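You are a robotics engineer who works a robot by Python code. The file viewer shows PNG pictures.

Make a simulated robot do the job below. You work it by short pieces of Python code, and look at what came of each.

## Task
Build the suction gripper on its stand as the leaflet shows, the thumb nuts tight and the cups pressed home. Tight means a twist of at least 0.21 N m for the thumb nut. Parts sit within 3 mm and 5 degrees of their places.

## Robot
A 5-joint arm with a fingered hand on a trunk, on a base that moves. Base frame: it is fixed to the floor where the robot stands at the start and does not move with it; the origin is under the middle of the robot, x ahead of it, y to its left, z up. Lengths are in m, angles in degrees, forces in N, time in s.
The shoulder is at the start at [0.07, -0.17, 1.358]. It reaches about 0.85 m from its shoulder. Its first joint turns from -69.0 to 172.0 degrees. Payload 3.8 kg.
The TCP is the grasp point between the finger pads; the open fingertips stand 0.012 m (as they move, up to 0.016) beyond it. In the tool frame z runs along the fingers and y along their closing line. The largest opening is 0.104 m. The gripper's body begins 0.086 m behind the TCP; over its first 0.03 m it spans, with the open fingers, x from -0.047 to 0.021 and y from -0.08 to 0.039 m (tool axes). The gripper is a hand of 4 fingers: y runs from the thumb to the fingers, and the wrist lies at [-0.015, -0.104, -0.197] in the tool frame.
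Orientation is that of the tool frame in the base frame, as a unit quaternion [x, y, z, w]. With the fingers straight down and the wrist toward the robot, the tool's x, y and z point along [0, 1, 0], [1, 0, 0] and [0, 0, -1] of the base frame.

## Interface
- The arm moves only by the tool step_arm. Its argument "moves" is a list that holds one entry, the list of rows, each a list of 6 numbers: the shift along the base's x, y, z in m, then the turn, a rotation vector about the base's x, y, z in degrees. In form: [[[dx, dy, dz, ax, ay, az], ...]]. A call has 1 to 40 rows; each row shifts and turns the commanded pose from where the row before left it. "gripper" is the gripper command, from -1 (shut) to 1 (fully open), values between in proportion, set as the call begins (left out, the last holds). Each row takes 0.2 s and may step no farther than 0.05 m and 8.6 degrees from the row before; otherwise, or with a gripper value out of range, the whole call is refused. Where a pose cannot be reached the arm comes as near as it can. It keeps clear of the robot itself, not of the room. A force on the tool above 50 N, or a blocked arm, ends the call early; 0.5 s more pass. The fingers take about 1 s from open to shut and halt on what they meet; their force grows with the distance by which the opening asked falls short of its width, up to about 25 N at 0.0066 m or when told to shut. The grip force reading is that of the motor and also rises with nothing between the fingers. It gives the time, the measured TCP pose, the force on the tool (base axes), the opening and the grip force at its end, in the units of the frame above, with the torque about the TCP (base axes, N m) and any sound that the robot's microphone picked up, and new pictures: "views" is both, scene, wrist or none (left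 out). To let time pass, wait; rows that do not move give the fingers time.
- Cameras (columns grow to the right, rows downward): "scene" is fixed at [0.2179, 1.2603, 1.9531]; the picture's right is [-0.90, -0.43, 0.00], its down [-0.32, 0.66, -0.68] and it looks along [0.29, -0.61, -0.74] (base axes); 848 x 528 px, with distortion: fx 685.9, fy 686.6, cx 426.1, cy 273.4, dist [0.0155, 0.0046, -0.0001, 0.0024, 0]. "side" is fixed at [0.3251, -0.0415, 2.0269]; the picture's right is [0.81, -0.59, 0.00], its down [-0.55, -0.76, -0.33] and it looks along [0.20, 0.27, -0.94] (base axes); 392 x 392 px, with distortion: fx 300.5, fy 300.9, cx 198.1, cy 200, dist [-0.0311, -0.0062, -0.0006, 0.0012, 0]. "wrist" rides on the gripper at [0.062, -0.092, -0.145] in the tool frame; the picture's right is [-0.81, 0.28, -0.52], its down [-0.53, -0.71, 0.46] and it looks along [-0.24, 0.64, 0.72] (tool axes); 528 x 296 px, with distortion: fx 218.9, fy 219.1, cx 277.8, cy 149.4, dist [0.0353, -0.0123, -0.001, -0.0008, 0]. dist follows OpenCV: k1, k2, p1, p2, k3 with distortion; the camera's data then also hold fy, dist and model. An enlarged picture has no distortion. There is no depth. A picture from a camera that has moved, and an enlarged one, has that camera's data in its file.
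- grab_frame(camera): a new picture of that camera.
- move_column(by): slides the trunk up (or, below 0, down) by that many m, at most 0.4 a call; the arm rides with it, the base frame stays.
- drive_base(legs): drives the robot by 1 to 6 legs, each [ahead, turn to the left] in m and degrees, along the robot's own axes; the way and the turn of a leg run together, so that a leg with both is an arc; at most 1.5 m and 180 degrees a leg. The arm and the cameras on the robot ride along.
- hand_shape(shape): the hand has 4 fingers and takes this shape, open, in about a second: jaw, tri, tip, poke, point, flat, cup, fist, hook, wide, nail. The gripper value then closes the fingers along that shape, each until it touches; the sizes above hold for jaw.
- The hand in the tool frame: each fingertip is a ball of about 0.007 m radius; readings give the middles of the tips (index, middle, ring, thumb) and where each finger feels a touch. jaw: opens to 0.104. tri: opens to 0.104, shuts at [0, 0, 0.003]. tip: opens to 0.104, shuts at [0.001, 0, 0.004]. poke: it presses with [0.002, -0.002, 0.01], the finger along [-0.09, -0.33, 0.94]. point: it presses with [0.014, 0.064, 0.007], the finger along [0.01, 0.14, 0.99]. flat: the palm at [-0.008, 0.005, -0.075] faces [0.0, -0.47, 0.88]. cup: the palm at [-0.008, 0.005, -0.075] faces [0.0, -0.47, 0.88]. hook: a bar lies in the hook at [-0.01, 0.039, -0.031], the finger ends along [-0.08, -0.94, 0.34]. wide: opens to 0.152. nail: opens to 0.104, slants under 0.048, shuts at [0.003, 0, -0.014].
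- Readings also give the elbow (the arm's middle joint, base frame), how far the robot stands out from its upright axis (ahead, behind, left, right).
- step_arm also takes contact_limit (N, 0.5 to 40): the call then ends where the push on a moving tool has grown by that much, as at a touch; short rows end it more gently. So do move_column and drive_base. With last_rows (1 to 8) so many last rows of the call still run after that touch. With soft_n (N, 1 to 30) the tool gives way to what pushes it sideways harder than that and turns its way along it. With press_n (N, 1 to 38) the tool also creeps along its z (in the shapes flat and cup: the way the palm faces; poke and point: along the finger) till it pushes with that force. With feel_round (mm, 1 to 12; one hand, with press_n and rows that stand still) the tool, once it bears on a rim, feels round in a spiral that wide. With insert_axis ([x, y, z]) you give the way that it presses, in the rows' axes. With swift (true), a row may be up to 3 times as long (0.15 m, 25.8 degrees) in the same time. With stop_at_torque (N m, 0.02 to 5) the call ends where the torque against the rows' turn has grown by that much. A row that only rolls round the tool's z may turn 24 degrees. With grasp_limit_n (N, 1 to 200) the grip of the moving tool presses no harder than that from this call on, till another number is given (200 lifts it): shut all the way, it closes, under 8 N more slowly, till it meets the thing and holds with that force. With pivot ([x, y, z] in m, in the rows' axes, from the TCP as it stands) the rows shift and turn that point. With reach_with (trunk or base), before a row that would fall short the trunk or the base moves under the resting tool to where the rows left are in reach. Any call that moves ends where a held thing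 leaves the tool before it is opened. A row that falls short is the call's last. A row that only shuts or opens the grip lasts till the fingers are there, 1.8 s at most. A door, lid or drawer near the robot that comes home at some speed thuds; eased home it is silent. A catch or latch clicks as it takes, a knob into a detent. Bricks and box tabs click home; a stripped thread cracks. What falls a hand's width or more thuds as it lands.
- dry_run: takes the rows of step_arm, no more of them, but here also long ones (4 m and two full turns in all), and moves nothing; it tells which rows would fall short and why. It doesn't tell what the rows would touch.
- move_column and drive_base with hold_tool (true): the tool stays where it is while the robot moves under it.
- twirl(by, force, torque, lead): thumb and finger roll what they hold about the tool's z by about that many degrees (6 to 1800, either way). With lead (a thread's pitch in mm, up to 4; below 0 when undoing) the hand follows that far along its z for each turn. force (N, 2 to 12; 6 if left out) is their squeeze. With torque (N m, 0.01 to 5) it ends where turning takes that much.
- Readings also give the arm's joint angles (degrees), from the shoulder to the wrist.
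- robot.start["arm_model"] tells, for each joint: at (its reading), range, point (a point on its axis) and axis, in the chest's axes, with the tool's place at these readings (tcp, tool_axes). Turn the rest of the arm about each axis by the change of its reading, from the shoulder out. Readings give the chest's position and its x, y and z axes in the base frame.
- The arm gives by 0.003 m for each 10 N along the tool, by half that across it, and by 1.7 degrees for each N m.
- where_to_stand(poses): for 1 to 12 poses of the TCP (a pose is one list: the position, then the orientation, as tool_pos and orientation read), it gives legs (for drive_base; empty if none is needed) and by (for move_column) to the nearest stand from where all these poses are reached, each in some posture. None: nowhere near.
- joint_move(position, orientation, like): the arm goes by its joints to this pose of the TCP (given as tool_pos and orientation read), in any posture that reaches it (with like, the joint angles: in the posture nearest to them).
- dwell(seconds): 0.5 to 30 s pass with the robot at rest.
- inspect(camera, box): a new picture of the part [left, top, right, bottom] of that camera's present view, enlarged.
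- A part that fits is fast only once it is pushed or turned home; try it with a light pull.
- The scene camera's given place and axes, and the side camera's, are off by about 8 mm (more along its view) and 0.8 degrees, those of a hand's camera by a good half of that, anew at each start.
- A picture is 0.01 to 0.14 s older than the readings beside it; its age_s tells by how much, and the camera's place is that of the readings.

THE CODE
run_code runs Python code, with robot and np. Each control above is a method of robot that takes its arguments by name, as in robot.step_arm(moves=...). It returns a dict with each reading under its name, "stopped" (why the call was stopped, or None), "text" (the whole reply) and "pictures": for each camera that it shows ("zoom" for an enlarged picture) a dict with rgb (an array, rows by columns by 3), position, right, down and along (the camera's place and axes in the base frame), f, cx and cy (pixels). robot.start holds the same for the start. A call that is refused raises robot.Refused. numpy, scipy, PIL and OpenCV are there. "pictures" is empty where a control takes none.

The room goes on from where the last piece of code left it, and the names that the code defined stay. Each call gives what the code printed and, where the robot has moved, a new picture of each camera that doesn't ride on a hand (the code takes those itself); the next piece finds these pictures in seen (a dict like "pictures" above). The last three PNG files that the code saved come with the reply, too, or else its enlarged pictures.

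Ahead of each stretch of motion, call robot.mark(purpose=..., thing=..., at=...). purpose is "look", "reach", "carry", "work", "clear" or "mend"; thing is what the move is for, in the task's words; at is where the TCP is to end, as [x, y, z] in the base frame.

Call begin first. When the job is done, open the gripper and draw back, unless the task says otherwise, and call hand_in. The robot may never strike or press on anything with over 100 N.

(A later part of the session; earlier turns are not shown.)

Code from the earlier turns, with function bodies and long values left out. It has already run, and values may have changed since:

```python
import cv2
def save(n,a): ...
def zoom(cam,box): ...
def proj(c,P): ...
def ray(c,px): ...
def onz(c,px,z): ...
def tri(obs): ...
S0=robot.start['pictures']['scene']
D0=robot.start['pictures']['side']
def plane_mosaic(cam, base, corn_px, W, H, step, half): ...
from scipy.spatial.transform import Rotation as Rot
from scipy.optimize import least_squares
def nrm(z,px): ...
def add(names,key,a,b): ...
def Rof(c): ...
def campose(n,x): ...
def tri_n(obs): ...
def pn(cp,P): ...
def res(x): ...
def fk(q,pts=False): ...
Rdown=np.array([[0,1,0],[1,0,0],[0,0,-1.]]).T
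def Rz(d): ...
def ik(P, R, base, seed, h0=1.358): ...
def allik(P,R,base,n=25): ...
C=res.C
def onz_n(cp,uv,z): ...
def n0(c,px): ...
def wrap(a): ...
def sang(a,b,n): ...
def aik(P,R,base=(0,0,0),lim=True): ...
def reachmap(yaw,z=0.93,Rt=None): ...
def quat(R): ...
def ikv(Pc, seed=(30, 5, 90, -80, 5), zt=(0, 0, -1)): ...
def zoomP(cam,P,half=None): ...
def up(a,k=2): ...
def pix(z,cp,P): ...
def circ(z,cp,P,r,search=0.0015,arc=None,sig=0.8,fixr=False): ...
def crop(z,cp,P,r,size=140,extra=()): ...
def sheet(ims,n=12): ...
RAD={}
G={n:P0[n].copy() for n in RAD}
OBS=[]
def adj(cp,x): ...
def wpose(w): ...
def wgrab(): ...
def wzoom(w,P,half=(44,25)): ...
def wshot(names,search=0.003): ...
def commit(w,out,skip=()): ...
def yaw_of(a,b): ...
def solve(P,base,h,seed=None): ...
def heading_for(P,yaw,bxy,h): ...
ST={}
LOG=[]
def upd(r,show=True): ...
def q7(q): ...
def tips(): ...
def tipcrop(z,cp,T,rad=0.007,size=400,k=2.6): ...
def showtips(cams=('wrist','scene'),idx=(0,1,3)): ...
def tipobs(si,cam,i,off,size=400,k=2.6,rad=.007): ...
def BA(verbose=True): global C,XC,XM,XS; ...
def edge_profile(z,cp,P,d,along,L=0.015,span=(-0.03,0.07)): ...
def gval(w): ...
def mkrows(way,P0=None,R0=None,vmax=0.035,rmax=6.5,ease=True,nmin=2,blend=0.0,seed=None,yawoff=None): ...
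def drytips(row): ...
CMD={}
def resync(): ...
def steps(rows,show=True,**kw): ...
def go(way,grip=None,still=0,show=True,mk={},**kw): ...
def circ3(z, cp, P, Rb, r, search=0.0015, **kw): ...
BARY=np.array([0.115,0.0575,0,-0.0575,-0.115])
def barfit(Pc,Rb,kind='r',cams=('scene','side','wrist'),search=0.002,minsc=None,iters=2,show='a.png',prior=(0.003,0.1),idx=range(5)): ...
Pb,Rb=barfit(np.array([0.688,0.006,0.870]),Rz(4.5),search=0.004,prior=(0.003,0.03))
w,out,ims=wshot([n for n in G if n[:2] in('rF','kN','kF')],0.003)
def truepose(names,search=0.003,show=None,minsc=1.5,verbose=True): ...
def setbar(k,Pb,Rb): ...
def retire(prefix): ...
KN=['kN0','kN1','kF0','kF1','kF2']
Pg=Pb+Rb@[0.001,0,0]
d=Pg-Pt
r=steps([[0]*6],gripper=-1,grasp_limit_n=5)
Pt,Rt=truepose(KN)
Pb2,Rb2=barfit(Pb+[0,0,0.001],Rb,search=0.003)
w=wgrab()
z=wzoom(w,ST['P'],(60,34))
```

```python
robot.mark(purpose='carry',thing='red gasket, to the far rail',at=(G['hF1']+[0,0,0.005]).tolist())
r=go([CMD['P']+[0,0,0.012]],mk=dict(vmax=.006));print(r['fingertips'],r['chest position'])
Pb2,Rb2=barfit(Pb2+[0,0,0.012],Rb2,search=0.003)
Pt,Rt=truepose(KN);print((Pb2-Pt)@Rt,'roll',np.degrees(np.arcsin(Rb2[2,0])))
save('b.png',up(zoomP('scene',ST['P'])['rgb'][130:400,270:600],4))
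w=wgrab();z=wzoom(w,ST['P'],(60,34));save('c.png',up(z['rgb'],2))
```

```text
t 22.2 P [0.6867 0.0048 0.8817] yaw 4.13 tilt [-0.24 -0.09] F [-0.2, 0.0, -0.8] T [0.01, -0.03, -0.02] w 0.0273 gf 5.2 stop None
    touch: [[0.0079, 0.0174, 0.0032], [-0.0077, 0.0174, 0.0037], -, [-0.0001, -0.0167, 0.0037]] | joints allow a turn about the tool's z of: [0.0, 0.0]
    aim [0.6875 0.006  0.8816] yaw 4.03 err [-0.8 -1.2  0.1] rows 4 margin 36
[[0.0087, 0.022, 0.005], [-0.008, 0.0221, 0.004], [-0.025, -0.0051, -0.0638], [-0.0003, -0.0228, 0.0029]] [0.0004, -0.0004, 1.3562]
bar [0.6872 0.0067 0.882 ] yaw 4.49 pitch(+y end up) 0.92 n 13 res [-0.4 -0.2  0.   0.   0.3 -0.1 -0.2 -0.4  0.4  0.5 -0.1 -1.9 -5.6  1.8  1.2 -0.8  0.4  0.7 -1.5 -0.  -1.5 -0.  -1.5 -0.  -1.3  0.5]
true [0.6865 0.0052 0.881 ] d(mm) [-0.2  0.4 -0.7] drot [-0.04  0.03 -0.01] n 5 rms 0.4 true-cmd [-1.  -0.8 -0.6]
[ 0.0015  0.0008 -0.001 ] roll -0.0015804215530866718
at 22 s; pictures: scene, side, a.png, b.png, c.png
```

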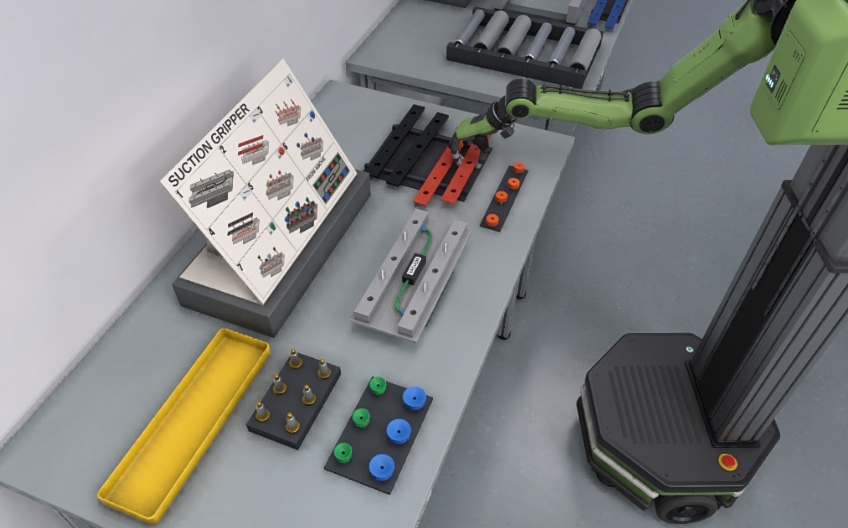

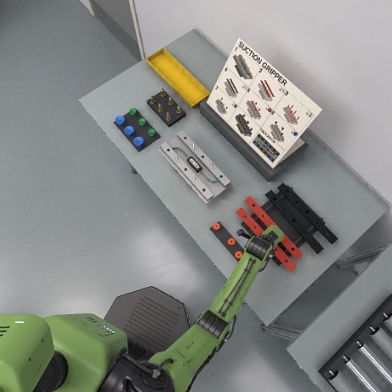

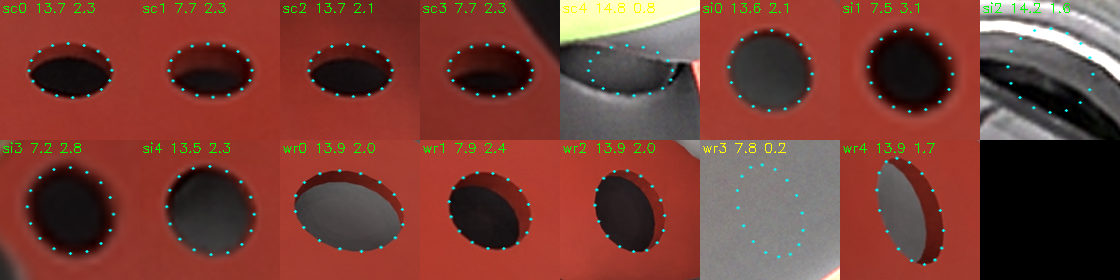

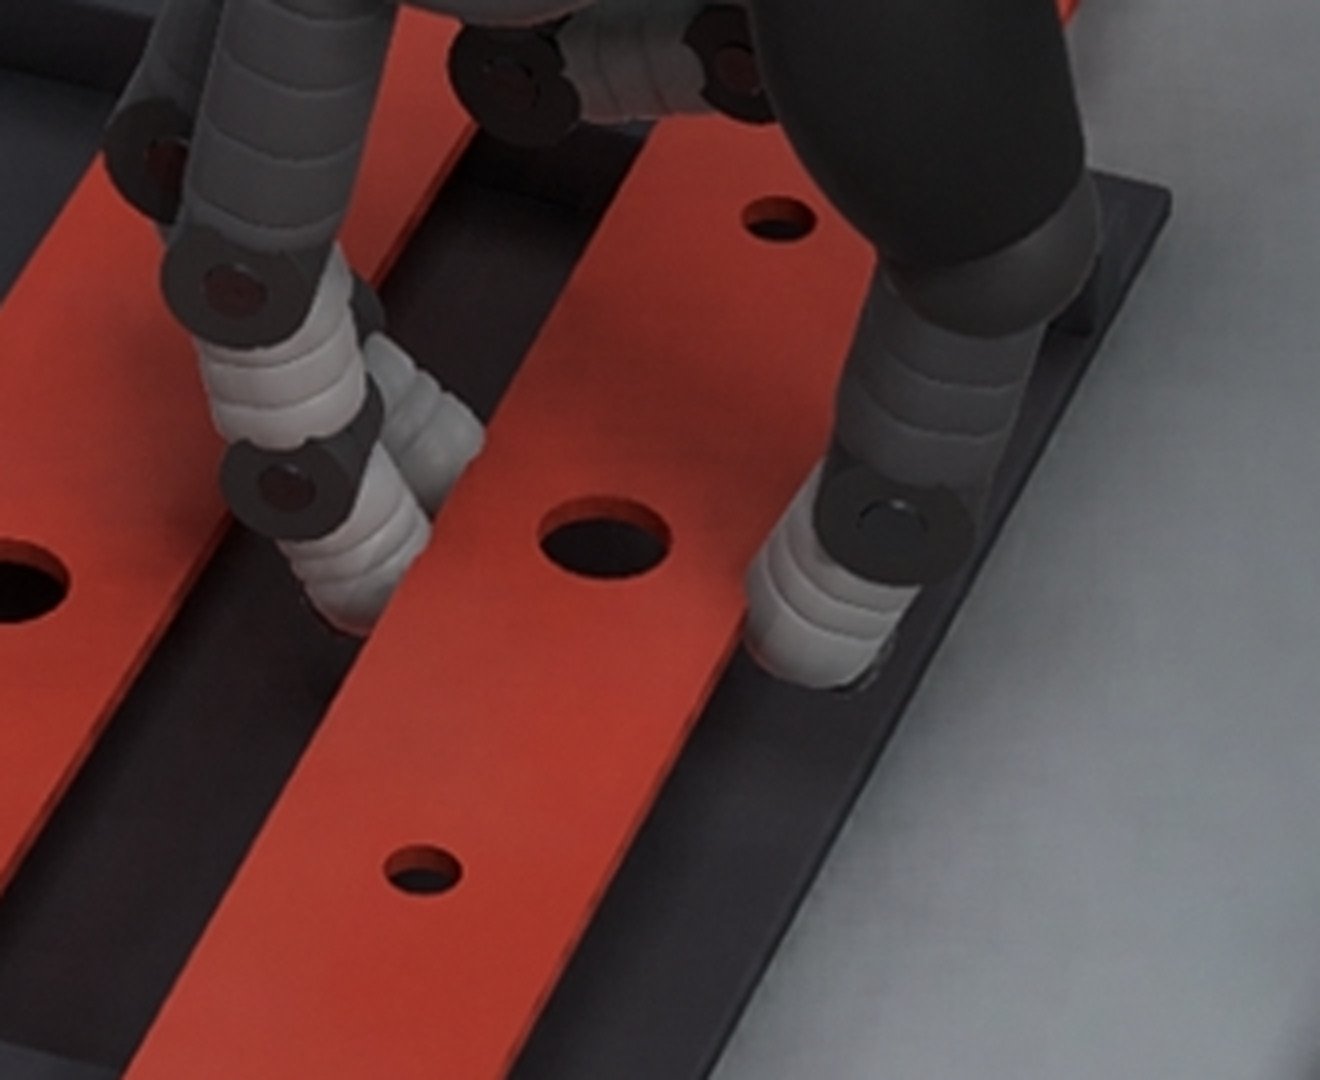

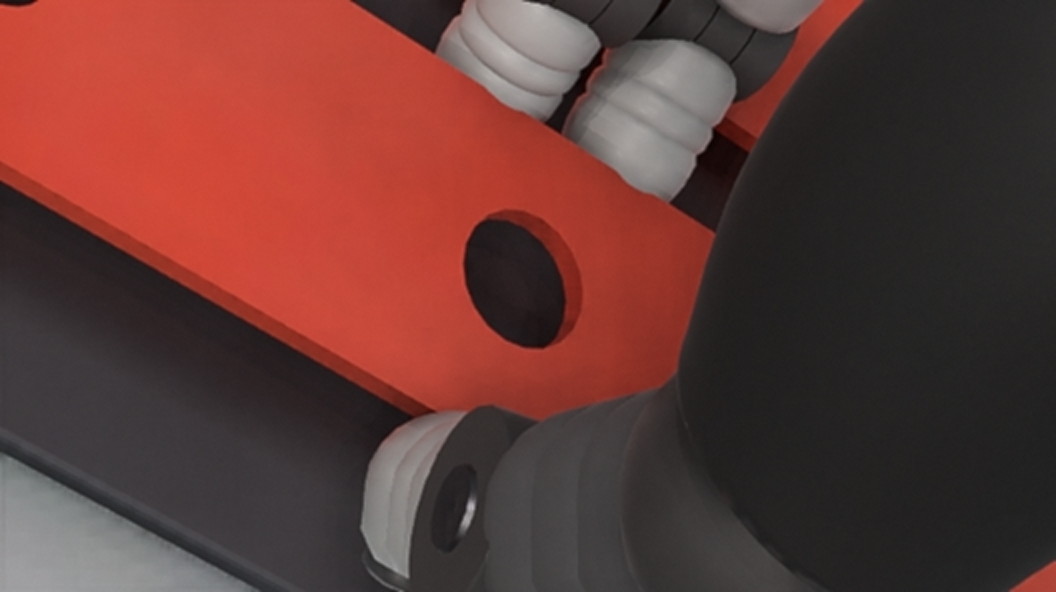

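```python
Tb=((Pb2-Pt)@Rt,Rt.T@Rb2)
def held(kind='r',**kw):
    global Tb
    Pb,Rb=barfit(ST['P']+ST['R']@Tb[0],ST['R']@Tb[1],kind=kind,**kw)
    print('   in tool',((Pb-ST['P'])@ST['R']*1e3).round(1),'yaw in hand %.2f'%(np.degrees(np.arctan2(-Rb[0,1],Rb[1,1]))-ST['yaw']))
    return Pb,Rb
r=go([CMD['P']+[0,0,0.115]],mk=dict(vmax=.022));print(r['fingertips'],r['chest position'])
Pb2,Rb2=held()
save('b.png',up(zoomP('scene',ST['P'])['rgb'][130:400,270:600],3))
for h in (1.356,1.33,1.30):print(h,heading_for(G['hF1']+[0,0,.003],3.83-0.4,(0,0),h),heading_for(G['hN1']+[0,0,.003],3.83-0.4,(0,0),h))
```

```text
t 23.9 P [0.6897 0.0052 0.9969] yaw 0.65 tilt [-0.16 -0.33] F [0.1, -0.1, 0.3] T [-0.02, -0.02, -0.03] w 0.0273 gf 5.2 stop None
    touch: [[0.0082, 0.0158, 0.0031], [-0.0086, 0.0163, 0.0023], -, [-0.0002, -0.0163, 0.0029]] | joints allow a turn about the tool's z of: [0.0, 0.0]
    aim [0.6875 0.006  0.9966] yaw 0.53 err [ 2.2 -0.8  0.3] rows 7 margin 31
[[0.0087, 0.0212, 0.0049], [-0.008, 0.0221, 0.004], [-0.025, -0.0051, -0.0638], [-0.0003, -0.0228, 0.0029]] [0.0006, -0.0003, 1.3562]
bar [0.6886 0.006  0.9969] yaw 1.11 pitch(+y end up) 1.58 n 8 res [ 0.3  0.5  0.1 -0.3 -0.5 -1.3 -1.   0.1 -1.3 -0.1  0.9  0.8  0.5  0.8 -0.   0.7]
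   in tool [ 0.8 -1.1 -0. ] yaw in hand 0.46
1.356 (np.float64(78.7), array([ 0.541, -0.588, -0.42 ]), 43, np.float64(0.1)) (np.float64(80.2), array([ 0.504, -0.515, -0.42 ]), 28, np.float64(0.129))
1.33 (np.float64(77.6), array([ 0.553, -0.577, -0.394]), 39, np.float64(0.08)) (np.float64(79.2), array([ 0.514, -0.505, -0.394]), 24, np.float64(0.106))
1.3 (np.float64(76.7), array([ 0.562, -0.568, -0.364]), 34, np.float64(0.06)) (np.float64(78.1), array([ 0.523, -0.495, -0.364]), 20, np.float64(0.082))
at 24 s; pictures: scene, side, a.png, b.png
```

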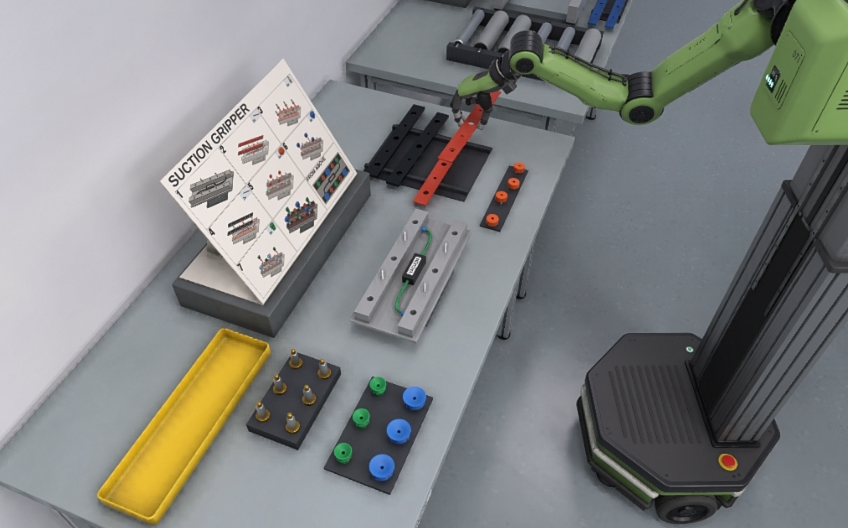

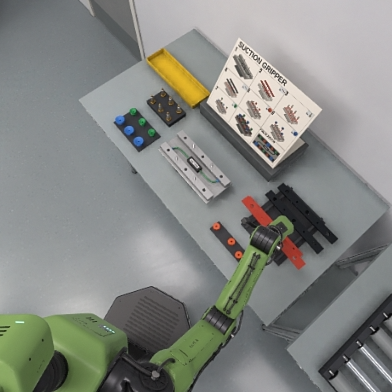

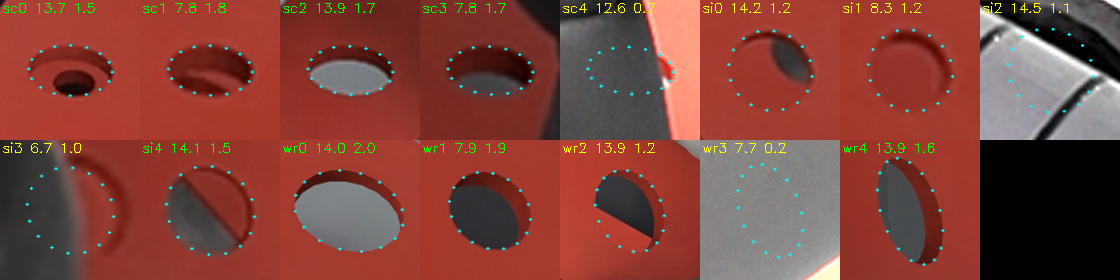

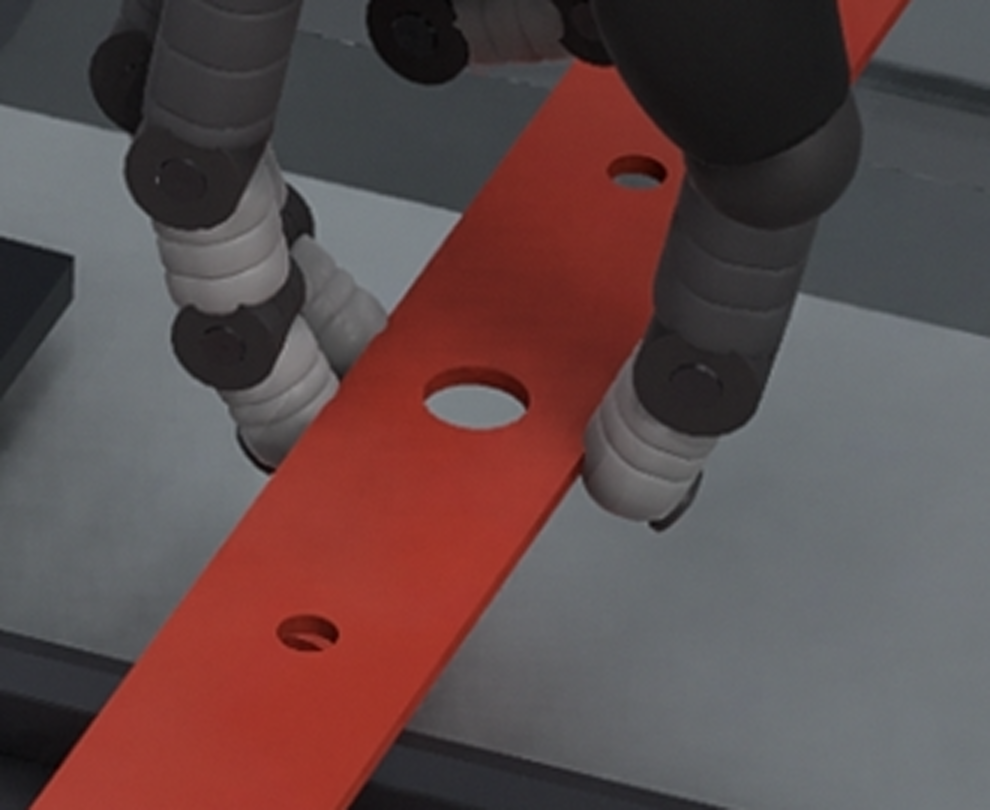

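```python
def drive(legs,**kw):
    r=upd(robot.drive_base(legs=[[float(a),float(b)] for a,b in legs],**kw));resync();print('    base',np.round(ST['base'],4),ST['h'],'cmd-read',((CMD['P']-ST['P'])*1e3).round(1));return r
def column(by,**kw):
    r=upd(robot.move_column(by=float(by),**kw));resync();print('    h',ST['h'],'cmd-read',((CMD['P']-ST['P'])*1e3).round(1));return r
drive([[0,77.3-ST['base'][2]]])
Ph=G['hF1']+[0,0,0.055]
r=go([Ph+[0,0,0.008],Ph],mk=dict(vmax=.035,rmax=6,blend=.01));print(r['fingertips'],r['chest position'])
Pb2,Rb2=held(search=0.003)
w,out,ims=wshot([n for n in G if n[0]=='h'],0.003)
for o in out:print(o[0],o[2],end='; ')
save('b.png',sheet(ims,6));save('c.png',up(w['rgb'],2))
```

```text
t 27.7 P [0.4383 0.5313 0.9963] yaw 50.74 tilt [-0.01 -0.36] F [-0.4, -0.1, -0.6] T [-0.03, 0.01, 0.0] w 0.0155 gf 4.9 stop stopped in leg 1: the held thing left the tool; the commanded pose is now the measured one
    heard: thud, thud | stopped in leg 1: the held thing left the tool; the commanded pose is now the measured one
    base [ 0.0006 -0.0003 76.3668] 1.3562 cmd-read [ 0.2 -0.2  0.3]
t 31.0 P [0.6812 0.4161 0.9867] yaw 4.46 tilt [-0.17  0.16] F [-0.4, -0.4, -0.1] T [0.01, -0.01, 0.05] w 0.0 gf 4.8 stop None
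    joints allow a turn about the tool's z of: [0.0, 0.0]
    aim [0.6823 0.4161 0.9878] yaw 4.74 err [-1.1  0.  -1.1] rows 10 margin 29
[[0.0084, 0.0046, 0.0038], [-0.0092, 0.0046, 0.0045], [-0.025, -0.0051, -0.0638], [0.0005, -0.0033, 0.0022]] [0.0006, -0.0003, 1.3562]
Traceback (most recent call last):
  File "code34", line 9, in <module>
    Pb2,Rb2=held(search=0.003)
            ~~~~^^^^^^^^^^^^^^
  File "code33", line 5, in held
    Pb,Rb=barfit(ST['P']+ST['R']@Tb[0],ST['R']@Tb[1],kind=kind,**kw)
          ~~~~~~^^^^^^^^^^^^^^^^^^^^^^^^^^^^^^^^^^^^^^^^^^^^^^^^^^^^
  File "code26", line 26, in barfit
    s=least_squares(f,np.zeros(6),loss='soft_l1',x_scale=1e-3);Pc=Pc+s.x[:3];Rb=Rot.from_rotvec(s.x[3:]).as_matrix()@Rb
  File "code26", line 25, in f
    return np.r_[np.concatenate([(pn(cp,Pc+x[:3]+R@[0,BARY[i],0])-uv)*d/(0.0005 if cam=='wrist' else 0.00015) for cp,i,uv,d,cam in obs]),x[:3]/prior[0],x[3:]/prior[1]]
                 ~~~~~~~~~~~~~~^^^^^^^^^^^^^^^^^^^^^^^^^^^^^^^^^^^^^^^^^^^^^^^^^^^^^^^^^^^^^^^^^^^^^^^^^^^^^^^^^^^^^^^^^^^^^^^^^^^^^^^^^
ValueError: need at least one array to concatenate
at 42 s; pictures: scene, side, 506_zoom.png, 507_zoom.png, 508_zoom.png
```

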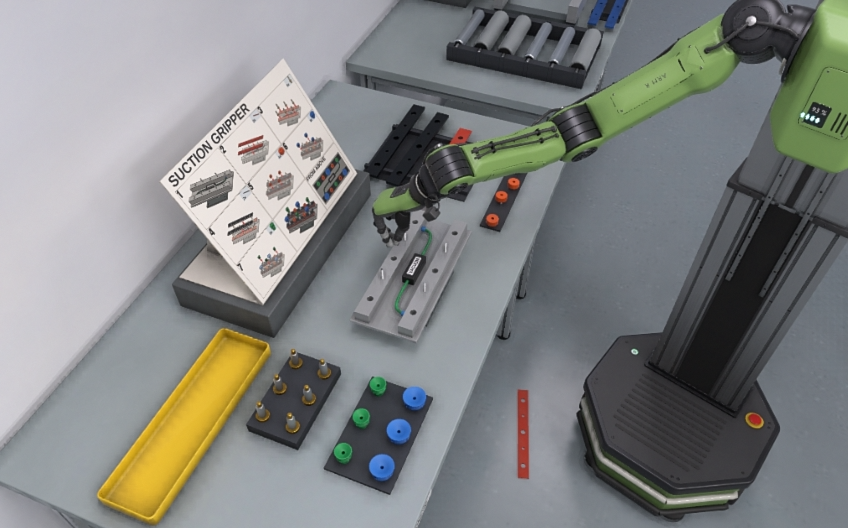

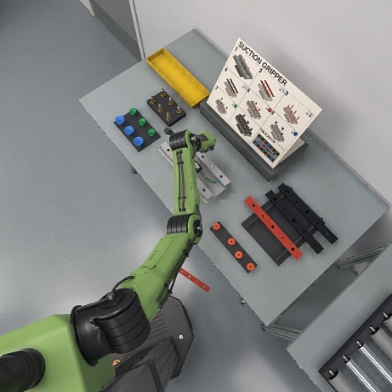

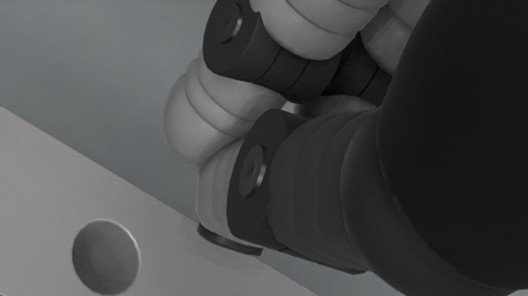

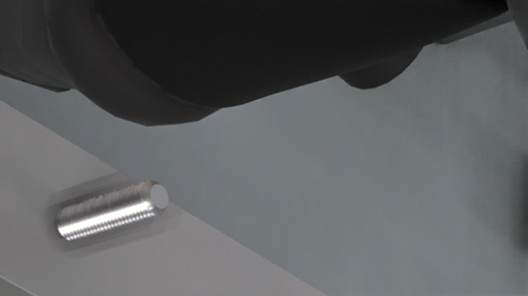

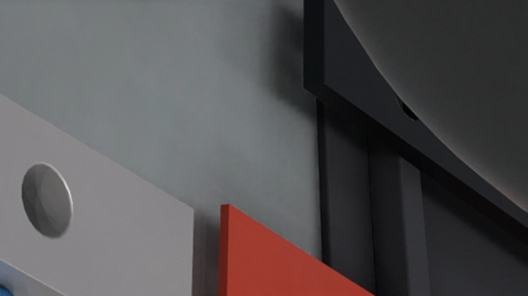

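```python
Sn=seen['scene'];Dn=seen['side']
a=[onz_n(C['scene'],n0(S0,p),0.003) for p in[(523,390),(523.5,478)]];print(a,np.linalg.norm(a[0]-a[1]))
Pfl=(a[0]+a[1])/2;d=a[1]-a[0];yf=np.degrees(np.arctan2(-d[0],d[1]));print(Pfl,yf)
Pfl,Rfl=barfit(Pfl,Rz(yf),cams=('scene','side'),search=0.005,minsc=1.2,prior=(0.003,0.005))
save('b.png',up(zoomP('scene',Pfl,(105,65))['rgb'],2))
for n in ['g0','g1','g2','b0','b1','b2','fN0','fN1','fN2','fF0','fF1','fF2','hN0','hN1','hN2','hF0','n0','n1','n2']:
    z=zoomP('scene',G[n]);c,r_,s_=circ(z,C['scene'],G[n],RAD[n],search=.001);print(n,((c-G[n])*1e3).round(1)[:2],end='; ')
save('c.png',up(zoom('scene',[420,200,848,528])['rgb'],2))
```

```text
[array([ 0.4452, -0.0039,  0.003 ]), array([0.3383, 0.2867, 0.003 ])] 0.30961900472138776
[0.3918 0.1414 0.003 ] 20.20321148734674
bar [0.3924 0.142  0.0044] yaw 20.12 pitch(+y end up) -0.24 n 9 res [ 1.3 -3.1 -0.2  2.   0.3  1.6  0.6  0.5  0.7 -0.9  0.7 -0.5  0.5  0.   1.5 -1.5 -0.3 -0. ]
g0 [-0. -0.]; g1 [-0.  0.]; g2 [-0.  0.]; b0 [0. 0.]; b1 [-0. -0.]; b2 [-0.  0.]; fN0 [0. 0.]; fN1 [0. 0.]; fN2 [ 0. -0.]; fF0 [0. 0.]; fF1 [-0.  0.]; fF2 [0. 0.]; hN0 [0. 0.]; hN1 [-0. -0.]; hN2 [-0. -0.]; hF0 [0. 0.]; n0 [ 0. -0.]; n1 [0. 0.]; n2 [-0. -0.];
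at 63 s; pictures: a.png, b.png, c.png
```

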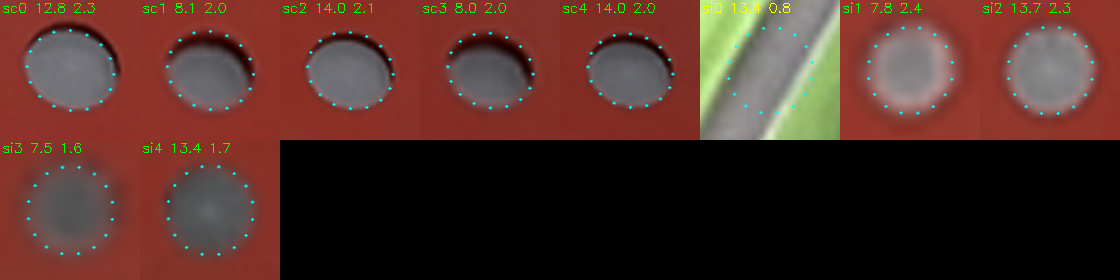

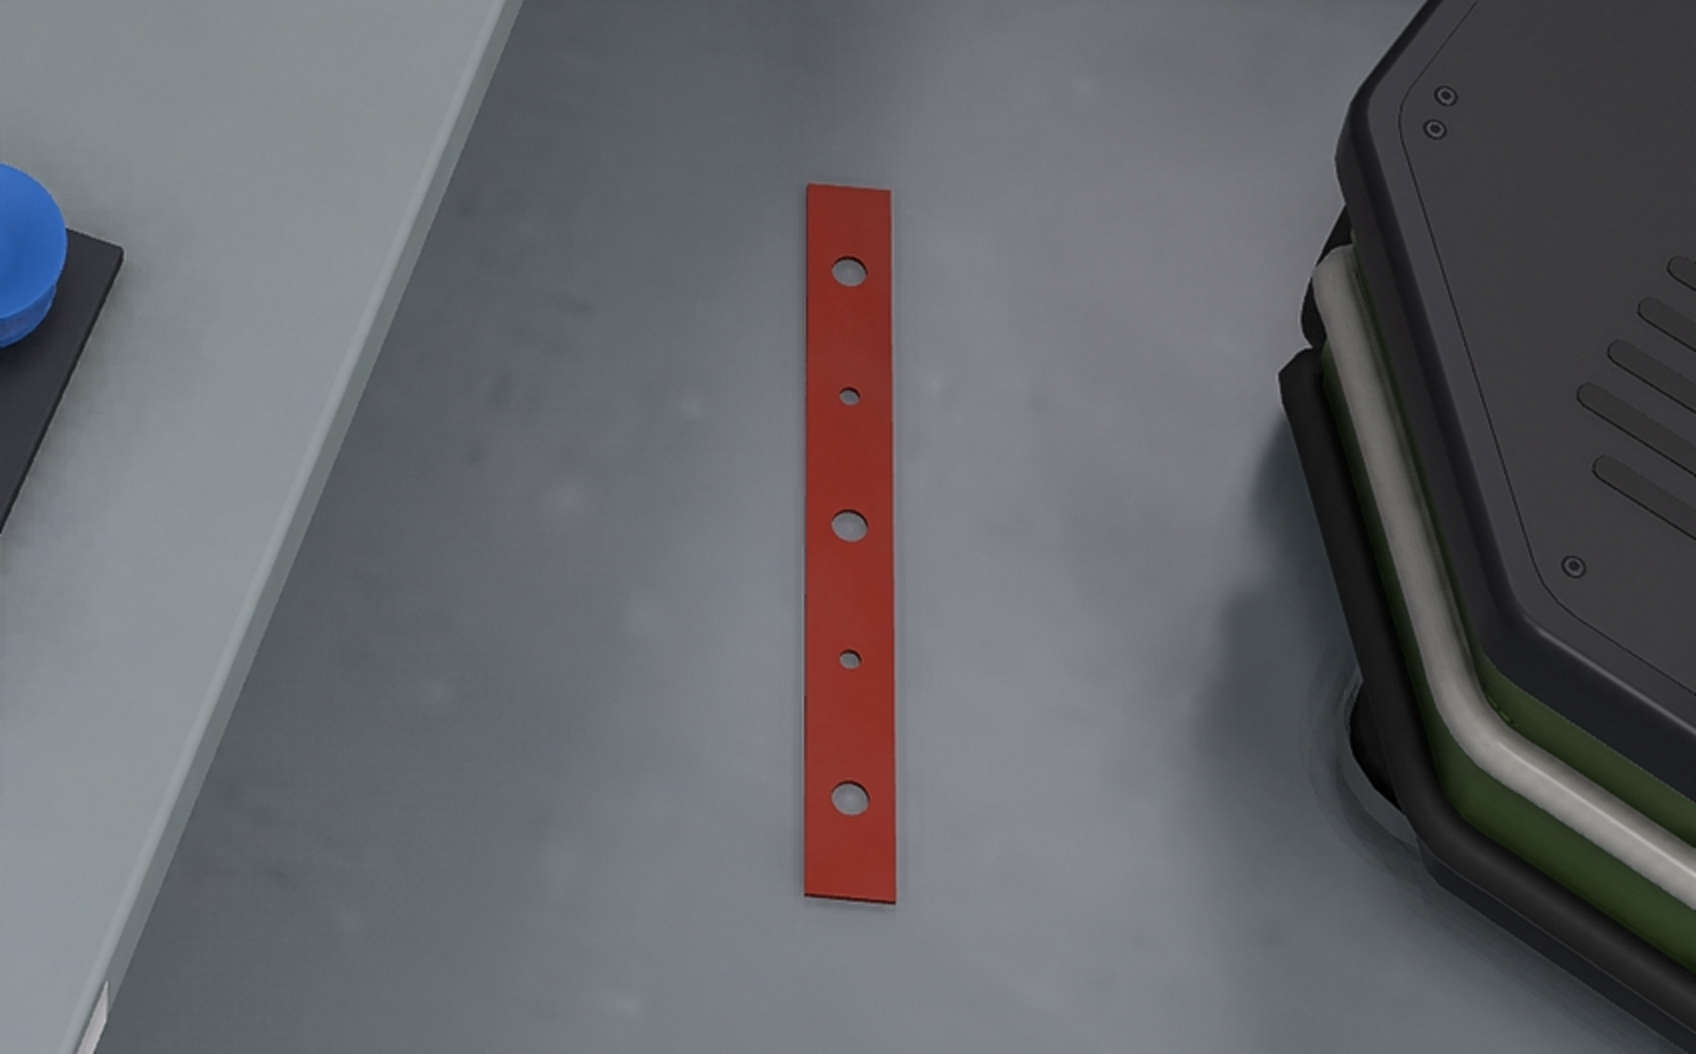

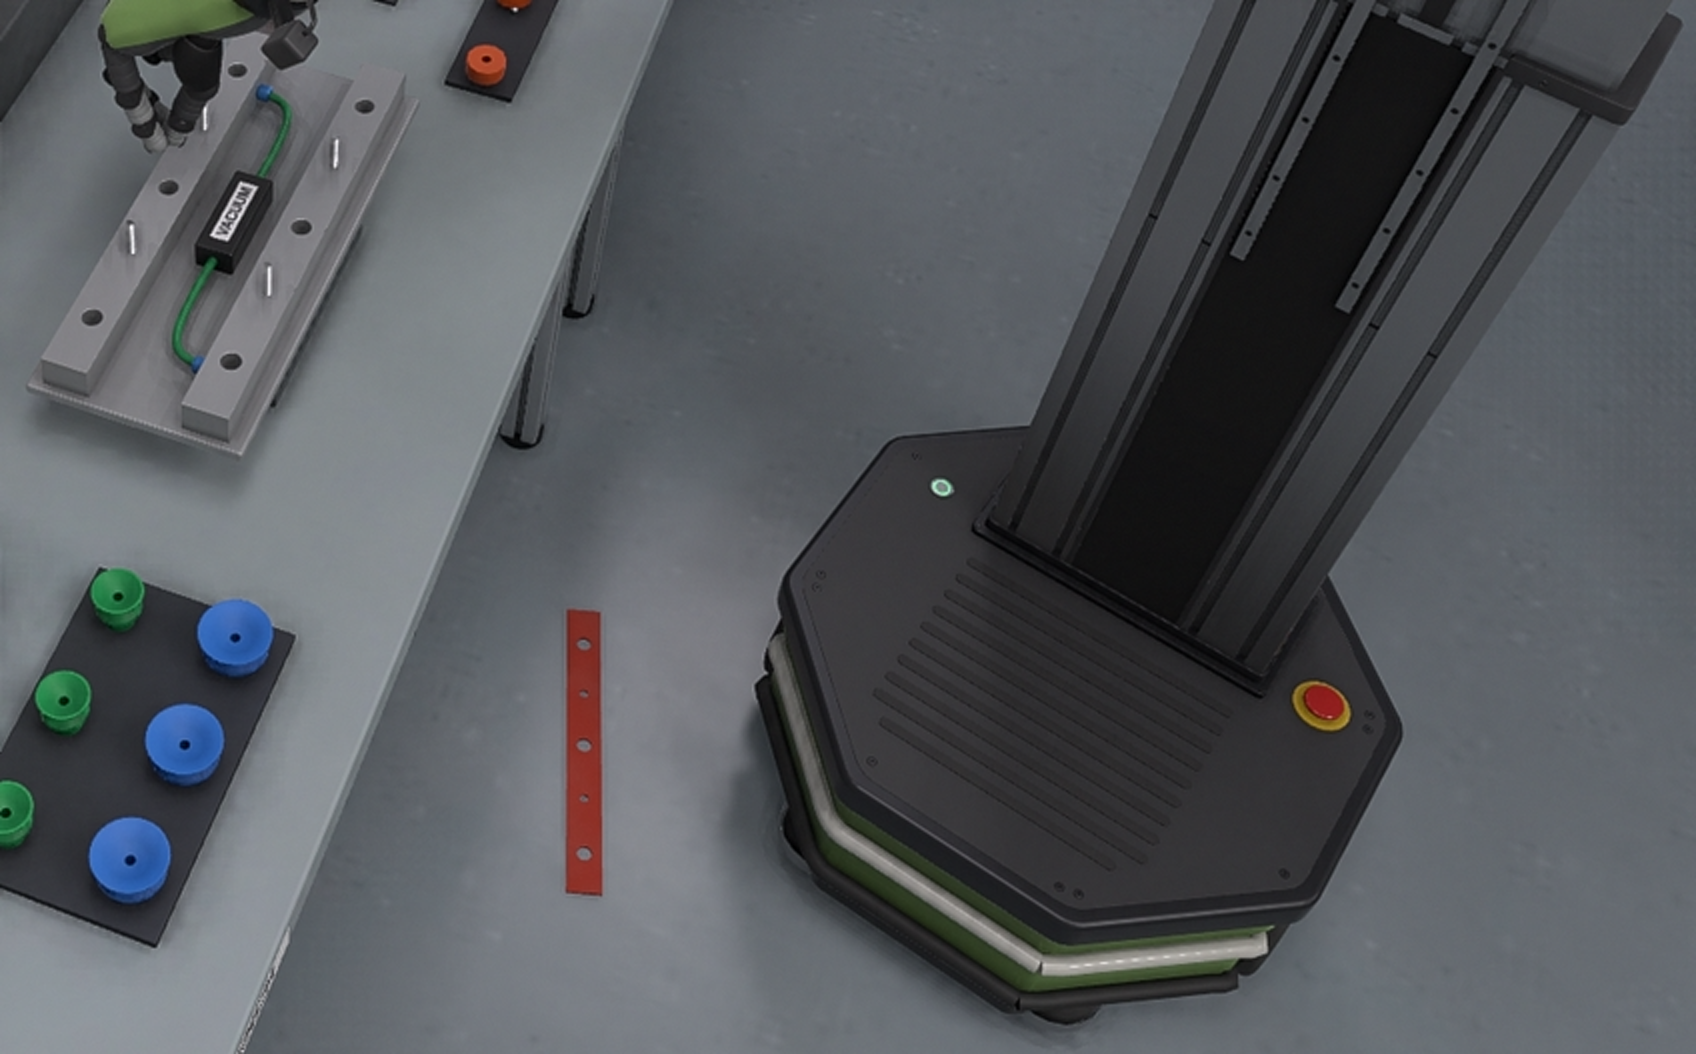

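```python
def legend(base,d,a):
    th=np.radians(base[2]);ar=np.radians(a);k=d*(np.sinc(ar/2/np.pi))
    return (base[0]+k*np.cos(th+ar/2),base[1]+k*np.sin(th+ar/2),base[2]+a)
def legs_for(P,yaw,base,h,ds,arange=np.arange(-70,71,7.)):
    out=[]
    for d in ds:
        prev=None
        for a in arange:
            q,y,m,Pc=solve(P,legend(base,d,a),h)
            if m<=0: prev=None;continue
            if prev is not None and (prev[1]-yaw)*(y-yaw)<=0 and abs(prev[1]-y)<30:
                a0,y0,a1,y1=prev[0],prev[1],a,y
                for _ in range(3):
                    t=a0+(a1-a0)*(yaw-y0)/(y1-y0);b=legend(base,d,t);q,yy,mm,Pc=solve(P,b,h)
                    a0,y0,a1,y1=a1,y1,t,yy
                    if abs(yy-yaw)<0.01:break
                el=fk(q,True)[2][2]
                out.append((d,t,b,mm));print('d %.2f turn %.1f base'%(d,t),np.round(b,3),'rel',Pc.round(3),'margin %.0f'%mm,'dyaw/dh %.3f'%((solve(P,b,h+.01,q)[1]-yy)/10),'elbow',(el+[0,0,h]).round(2))
            prev=(a,y)
    return out
o=legs_for(np.array([Pfl[0],Pfl[1],0.008]),20.1,ST['base'],0.556,[0,-0.1,-0.15,-0.2,-0.25,-0.3,-0.35])
print(robot.where_to_stand(poses=[[float(Pfl[0]),float(Pfl[1]),0.008]+quat(Rz(20.1)@Rdown)])['text'])
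print(ST['trunk travel left (down, up)'],ST['stands out'])
```

```text
d -0.20 turn 32.5 base [  0.01   -0.197 108.848] rel [ 0.198 -0.472 -0.548] margin 26 dyaw/dh -0.515 elbow [-0.06 -0.41  0.35]
legs: [[0.0, -63.4], [-0.1677, 0.0], [0.0, 78.4]]
by: -0.8
[-0.81, 0.13] [0.608, 0.272, 0.309, 0.613]
at 66 s; pictures: scene, side
```

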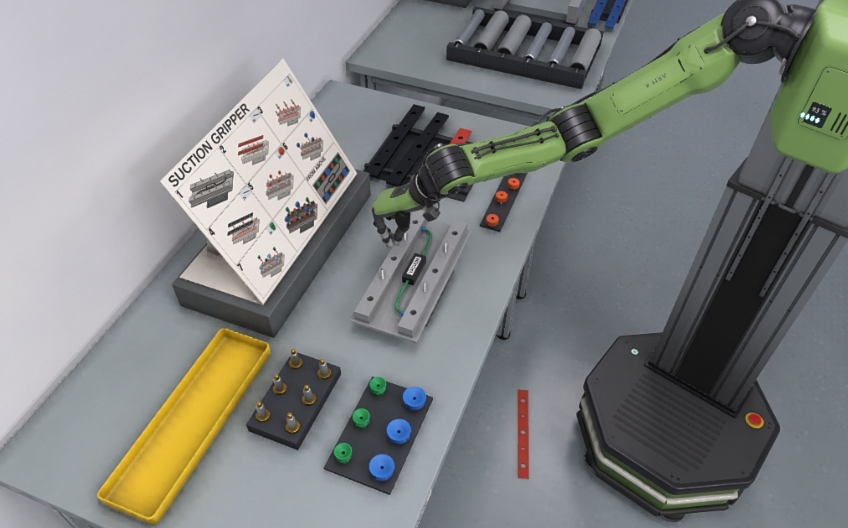

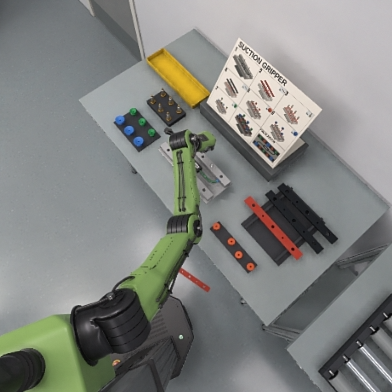

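```python
print('base top',tri_n([(C['scene'],n0(S0,(634.5,352))),(C['side'],n0(D0,(183.5,335)))]))
for xr,yr in [(0.5,-0.35),(0.55,-0.25),(0.6,-0.25),(0.55,-0.35),(0.6,-0.35),(0.5,-0.45),(0.55,-0.45),(0.58,-0.42),(0.5,-0.52),(0.45,-0.55)]:
    q,psi,m,Pc=solve([xr,yr,0.008],(0,0,0),0.556);th=20.1-psi;b=Pfl[:2]-(Rz(th)@[xr,yr,0])[:2];L=fk(q,True)[2]
    print((xr,yr),'psi %.0f m %.0f'%(psi,m),'base',b.round(3),'th %.0f chord %.0f'%(th,np.degrees(np.arctan2(-b[1],-b[0]))),'elbow',(L[2]+[0,0,.556]).round(3),'r %.2f'%np.hypot(*L[2][:2]),'dyaw/dz %.3f'%((solve([xr,yr,0.018],(0,0,0),0.556,q)[1]-psi)/10))
```

```text
base top [ 0.168  -0.1177  0.2485]
(0.5, -0.35) psi -31 m 44 base [-0.193 -0.029] th 51 chord 9 elbow [ 0.121 -0.288  0.241] r 0.31 dyaw/dz -0.067
(0.55, -0.25) psi -14 m 32 base [-0.203  0.037] th 34 chord -10 elbow [ 0.162 -0.225  0.233] r 0.28 dyaw/dz -0.026
(0.6, -0.25) psi -14 m 31 base [-0.246  0.017] th 34 chord -4 elbow [ 0.214 -0.219  0.252] r 0.31 dyaw/dz -0.022
(0.55, -0.35) psi -30 m 41 base [-0.23  -0.051] th 50 chord 13 elbow [ 0.172 -0.276  0.249] r 0.33 dyaw/dz -0.055
(0.6, -0.35) psi -28 m 39 base [-0.27  -0.066] th 48 chord 14 elbow [ 0.227 -0.265  0.269] r 0.35 dyaw/dz -0.045
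(0.5, -0.45) psi -48 m 51 base [-0.209 -0.159] th 69 chord 37 elbow [ 0.146 -0.328  0.264] r 0.36 dyaw/dz -0.112
(0.55, -0.45) psi -45 m 48 base [-0.249 -0.163] th 65 chord 33 elbow [ 0.199 -0.314  0.276] r 0.37 dyaw/dz -0.086
(0.58, -0.42) psi -38 m 45 base [-0.269 -0.132] th 58 chord 26 elbow [ 0.223 -0.297  0.279] r 0.37 dyaw/dz -0.068
(0.5, -0.52) psi -60 m 55 base [-0.205 -0.262] th 80 chord 52 elbow [ 0.177 -0.347  0.285] r 0.39 dyaw/dz -0.143
(0.45, -0.55) psi -73 m 54 base [-0.131 -0.339] th 93 chord 69 elbow [ 0.148 -0.365  0.288] r 0.39 dyaw/dz -0.229
at 66 s; pictures: none, as the robot has not moved
```

```python
def chk(r):
    if r['stopped']: raise RuntimeError('stopped: '+str(r['stopped']))
    return r
xr,yr=0.58,-0.44
q,psi,m,Pc=solve([xr,yr,0.008],(0,0,0),0.556);thf=20.1-psi;bf=Pfl[:2]-(Rz(thf)@[xr,yr,0])[:2]
dv=np.array(ST['base'][:2])-bf;ch=np.degrees(np.arctan2(dv[1],dv[0]));print(bf,thf,ch,np.linalg.norm(dv))
rel=Rz(thf).T@np.array([0.33-bf[0],0.12-bf[1],0]);print(rel)
q2=solve([rel[0],rel[1],0.19],(0,0,0),0.556)[0];print('elbow at bottom',fk(q2,True)[2][2]+[0,0,.556])
Pw=Rz(ST['base'][2])@rel+[ST['base'][0],ST['base'][1],0.99];print(Pw)
robot.mark(purpose='mend',thing='red gasket, fallen to the floor: fetch it',at=[float(Pfl[0]),float(Pfl[1]),0.012])
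chk(upd(robot.hand_shape(shape='nail')));print(ST['fingertips'])
chk(go([Pw],grip=0.045));print(ST['fingertips'])
chk(drive([[0,ch-ST['base'][2]],[-np.linalg.norm(dv),0],[0,thf-ch]]))
print(solve([Pfl[0],Pfl[1],0.008],ST['base'],0.556)[1:],ST['elbow'])
save('a.png',showtips(idx=(0,3)))
```

```text
[-0.2737 -0.1518] 60.983298270677444 28.91162870704099 0.3133577227360485
[ 0.5305 -0.3961  0.    ]
elbow at bottom [ 0.1902 -0.3323  0.2821]
[0.5105 0.422  0.99  ]
t 67.2 P [0.681  0.416  0.9867] yaw 4.46 tilt [-0.09  0.24] F [0.7, 1.1, -1.1] T [-0.02, 0.0, -0.02] w 0.0958 gf 0.1 stop None
[[0.001, 0.0555, 0.0032], [-0.0099, -0.0046, -0.0473], [-0.025, -0.0069, -0.0571], [-0.0002, -0.0559, 0.0034]]
t 69.3 P [0.5111 0.4227 0.9906] yaw 23.92 tilt [-0.03  0.16] F [0.2, -0.3, 0.6] T [0.02, 0.0, 0.02] w 0.0467 gf 0.0 stop None
    joints allow a turn about the tool's z of: [0.0, 0.0]
    aim [0.5105 0.422  0.99  ] yaw 23.90 err [0.6 0.7 0.6] rows 7 margin 21
[[0.0007, 0.0267, -0.0136], [-0.0089, -0.0045, -0.0476], [-0.0253, -0.0069, -0.0558], [-0.0011, -0.0315, -0.0118]]
t 75.3 P [0.3323 0.1197 0.9897] yaw 8.28 tilt [ 0.09 -0.07] F [0.4, -0.9, -0.7] T [0.0, -0.03, 0.0] w 0.044 gf 0.1 stop None
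    base [-0.2738 -0.1481 60.7974] 1.3585 cmd-read [-1.4  1.3  0.1]
(np.float64(19.771916831870442), np.float64(46.32875142798319), array([ 0.5782, -0.44  , -0.548 ])) [0.1106, -0.1444, 1.0822]
at 75 s; pictures: scene, side, a.png
```

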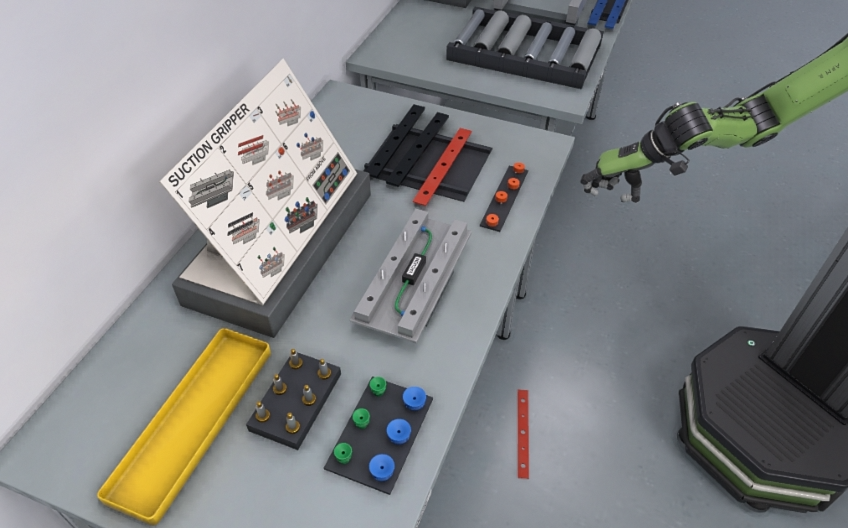

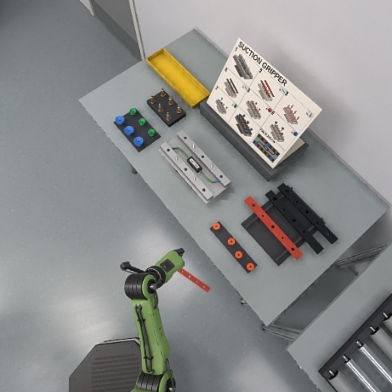

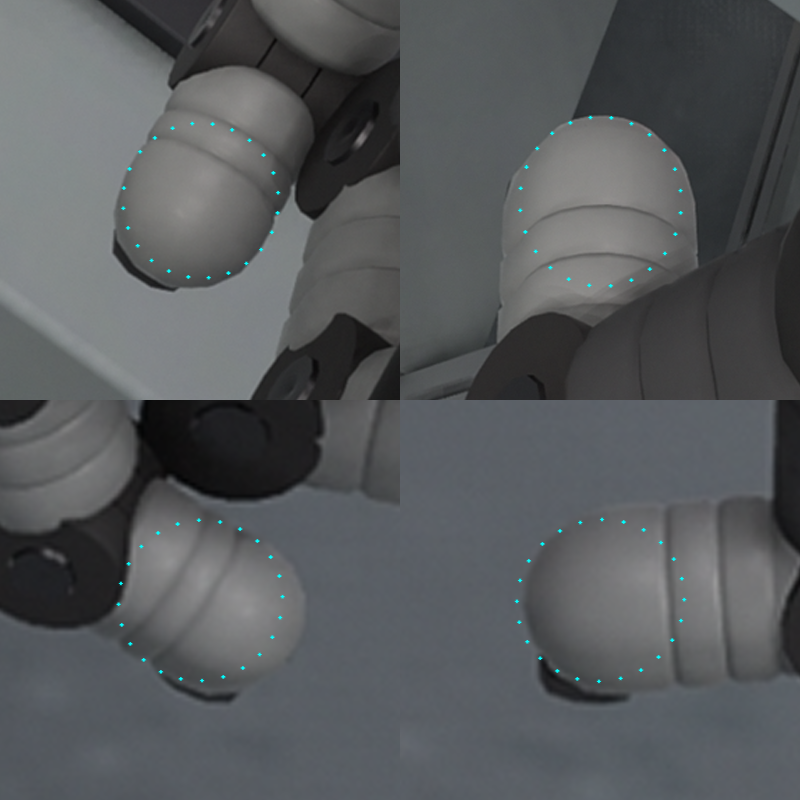

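```python
save('c.png',up(zoomP('scene',ST['P']+[0,0,.03])['rgb'],2))
chk(column(-0.4));chk(column(-0.4))
Pg=np.array([Pfl[0],Pfl[1],0.02])
rows=mkrows([Pg+[0,0,0.04],Pg],P0=CMD['P'],R0=CMD['R'],vmax=.03,blend=.03)
t=robot.dry_run(moves=[rows])['text'];print(t)
if 'every row' in t:
    chk(steps(rows));print(ST['fingertips'],ST['elbow'])
    setbar('q',Pfl,Rfl)
    for i in range(5):RAD['q%d'%i]=RAD['rN%d'%i]
    w,out,ims=wshot(['q%d'%i for i in range(5)],0.005)
    for o in out:print(o[0],o[2],end='; ')
    save('a.png',sheet(ims,5));save('b.png',up(w['rgb'],2))
```

```text
t 80.4 P [0.331  0.1205 0.5906] yaw 8.28 tilt [ 0.09 -0.07] F [-0.2, -0.1, -0.3] T [0.02, -0.01, 0.0] w 0.044 gf 0.1 stop None
    h 0.9591 cmd-read [-0.1  0.5 -0.8]
t 85.6 P [0.3315 0.1215 0.1905] yaw 8.28 tilt [0. 0.] F [-0.3, 0.3, -1.0] T [-0.03, -0.03, -0.04] w 0.044 gf 0.1 stop None
    h 0.5579 cmd-read [-0.6 -0.5 -0.7]
every row is in reach
fingertips at the last pose, as now bent (base frame): [[0.42, 0.153, 0.034], [0.392, 0.132, 0.067], [0.394, 0.116, 0.075], [0.364, 0.133, 0.034]]
t 87.6 P [0.3925 0.1417 0.0193] yaw 19.22 tilt [-0.07 -0.09] F [0.3, -0.5, 0.1] T [-0.03, 0.0, 0.03] w 0.044 gf 0.0 stop None
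    joints allow a turn about the tool's z of: [0.0, 0.0]
[[0.001, 0.0303, -0.014], [-0.0083, -0.0043, -0.0475], [-0.025, -0.006, -0.0553], [0.0008, -0.0304, -0.0137]] [0.1037, -0.1012, 0.2859]
q0 [0.0005 0.0001 0.    ]; q1 [ 0.0005 -0.0002  0.    ]; q2 [ 0.0005 -0.0003  0.    ]; q3 [-0.0062 -0.0033  0.    ]; q4 [ 0.0003 -0.0001  0.    ];
at 88 s; pictures: scene, side, c.png, a.png, b.png
```

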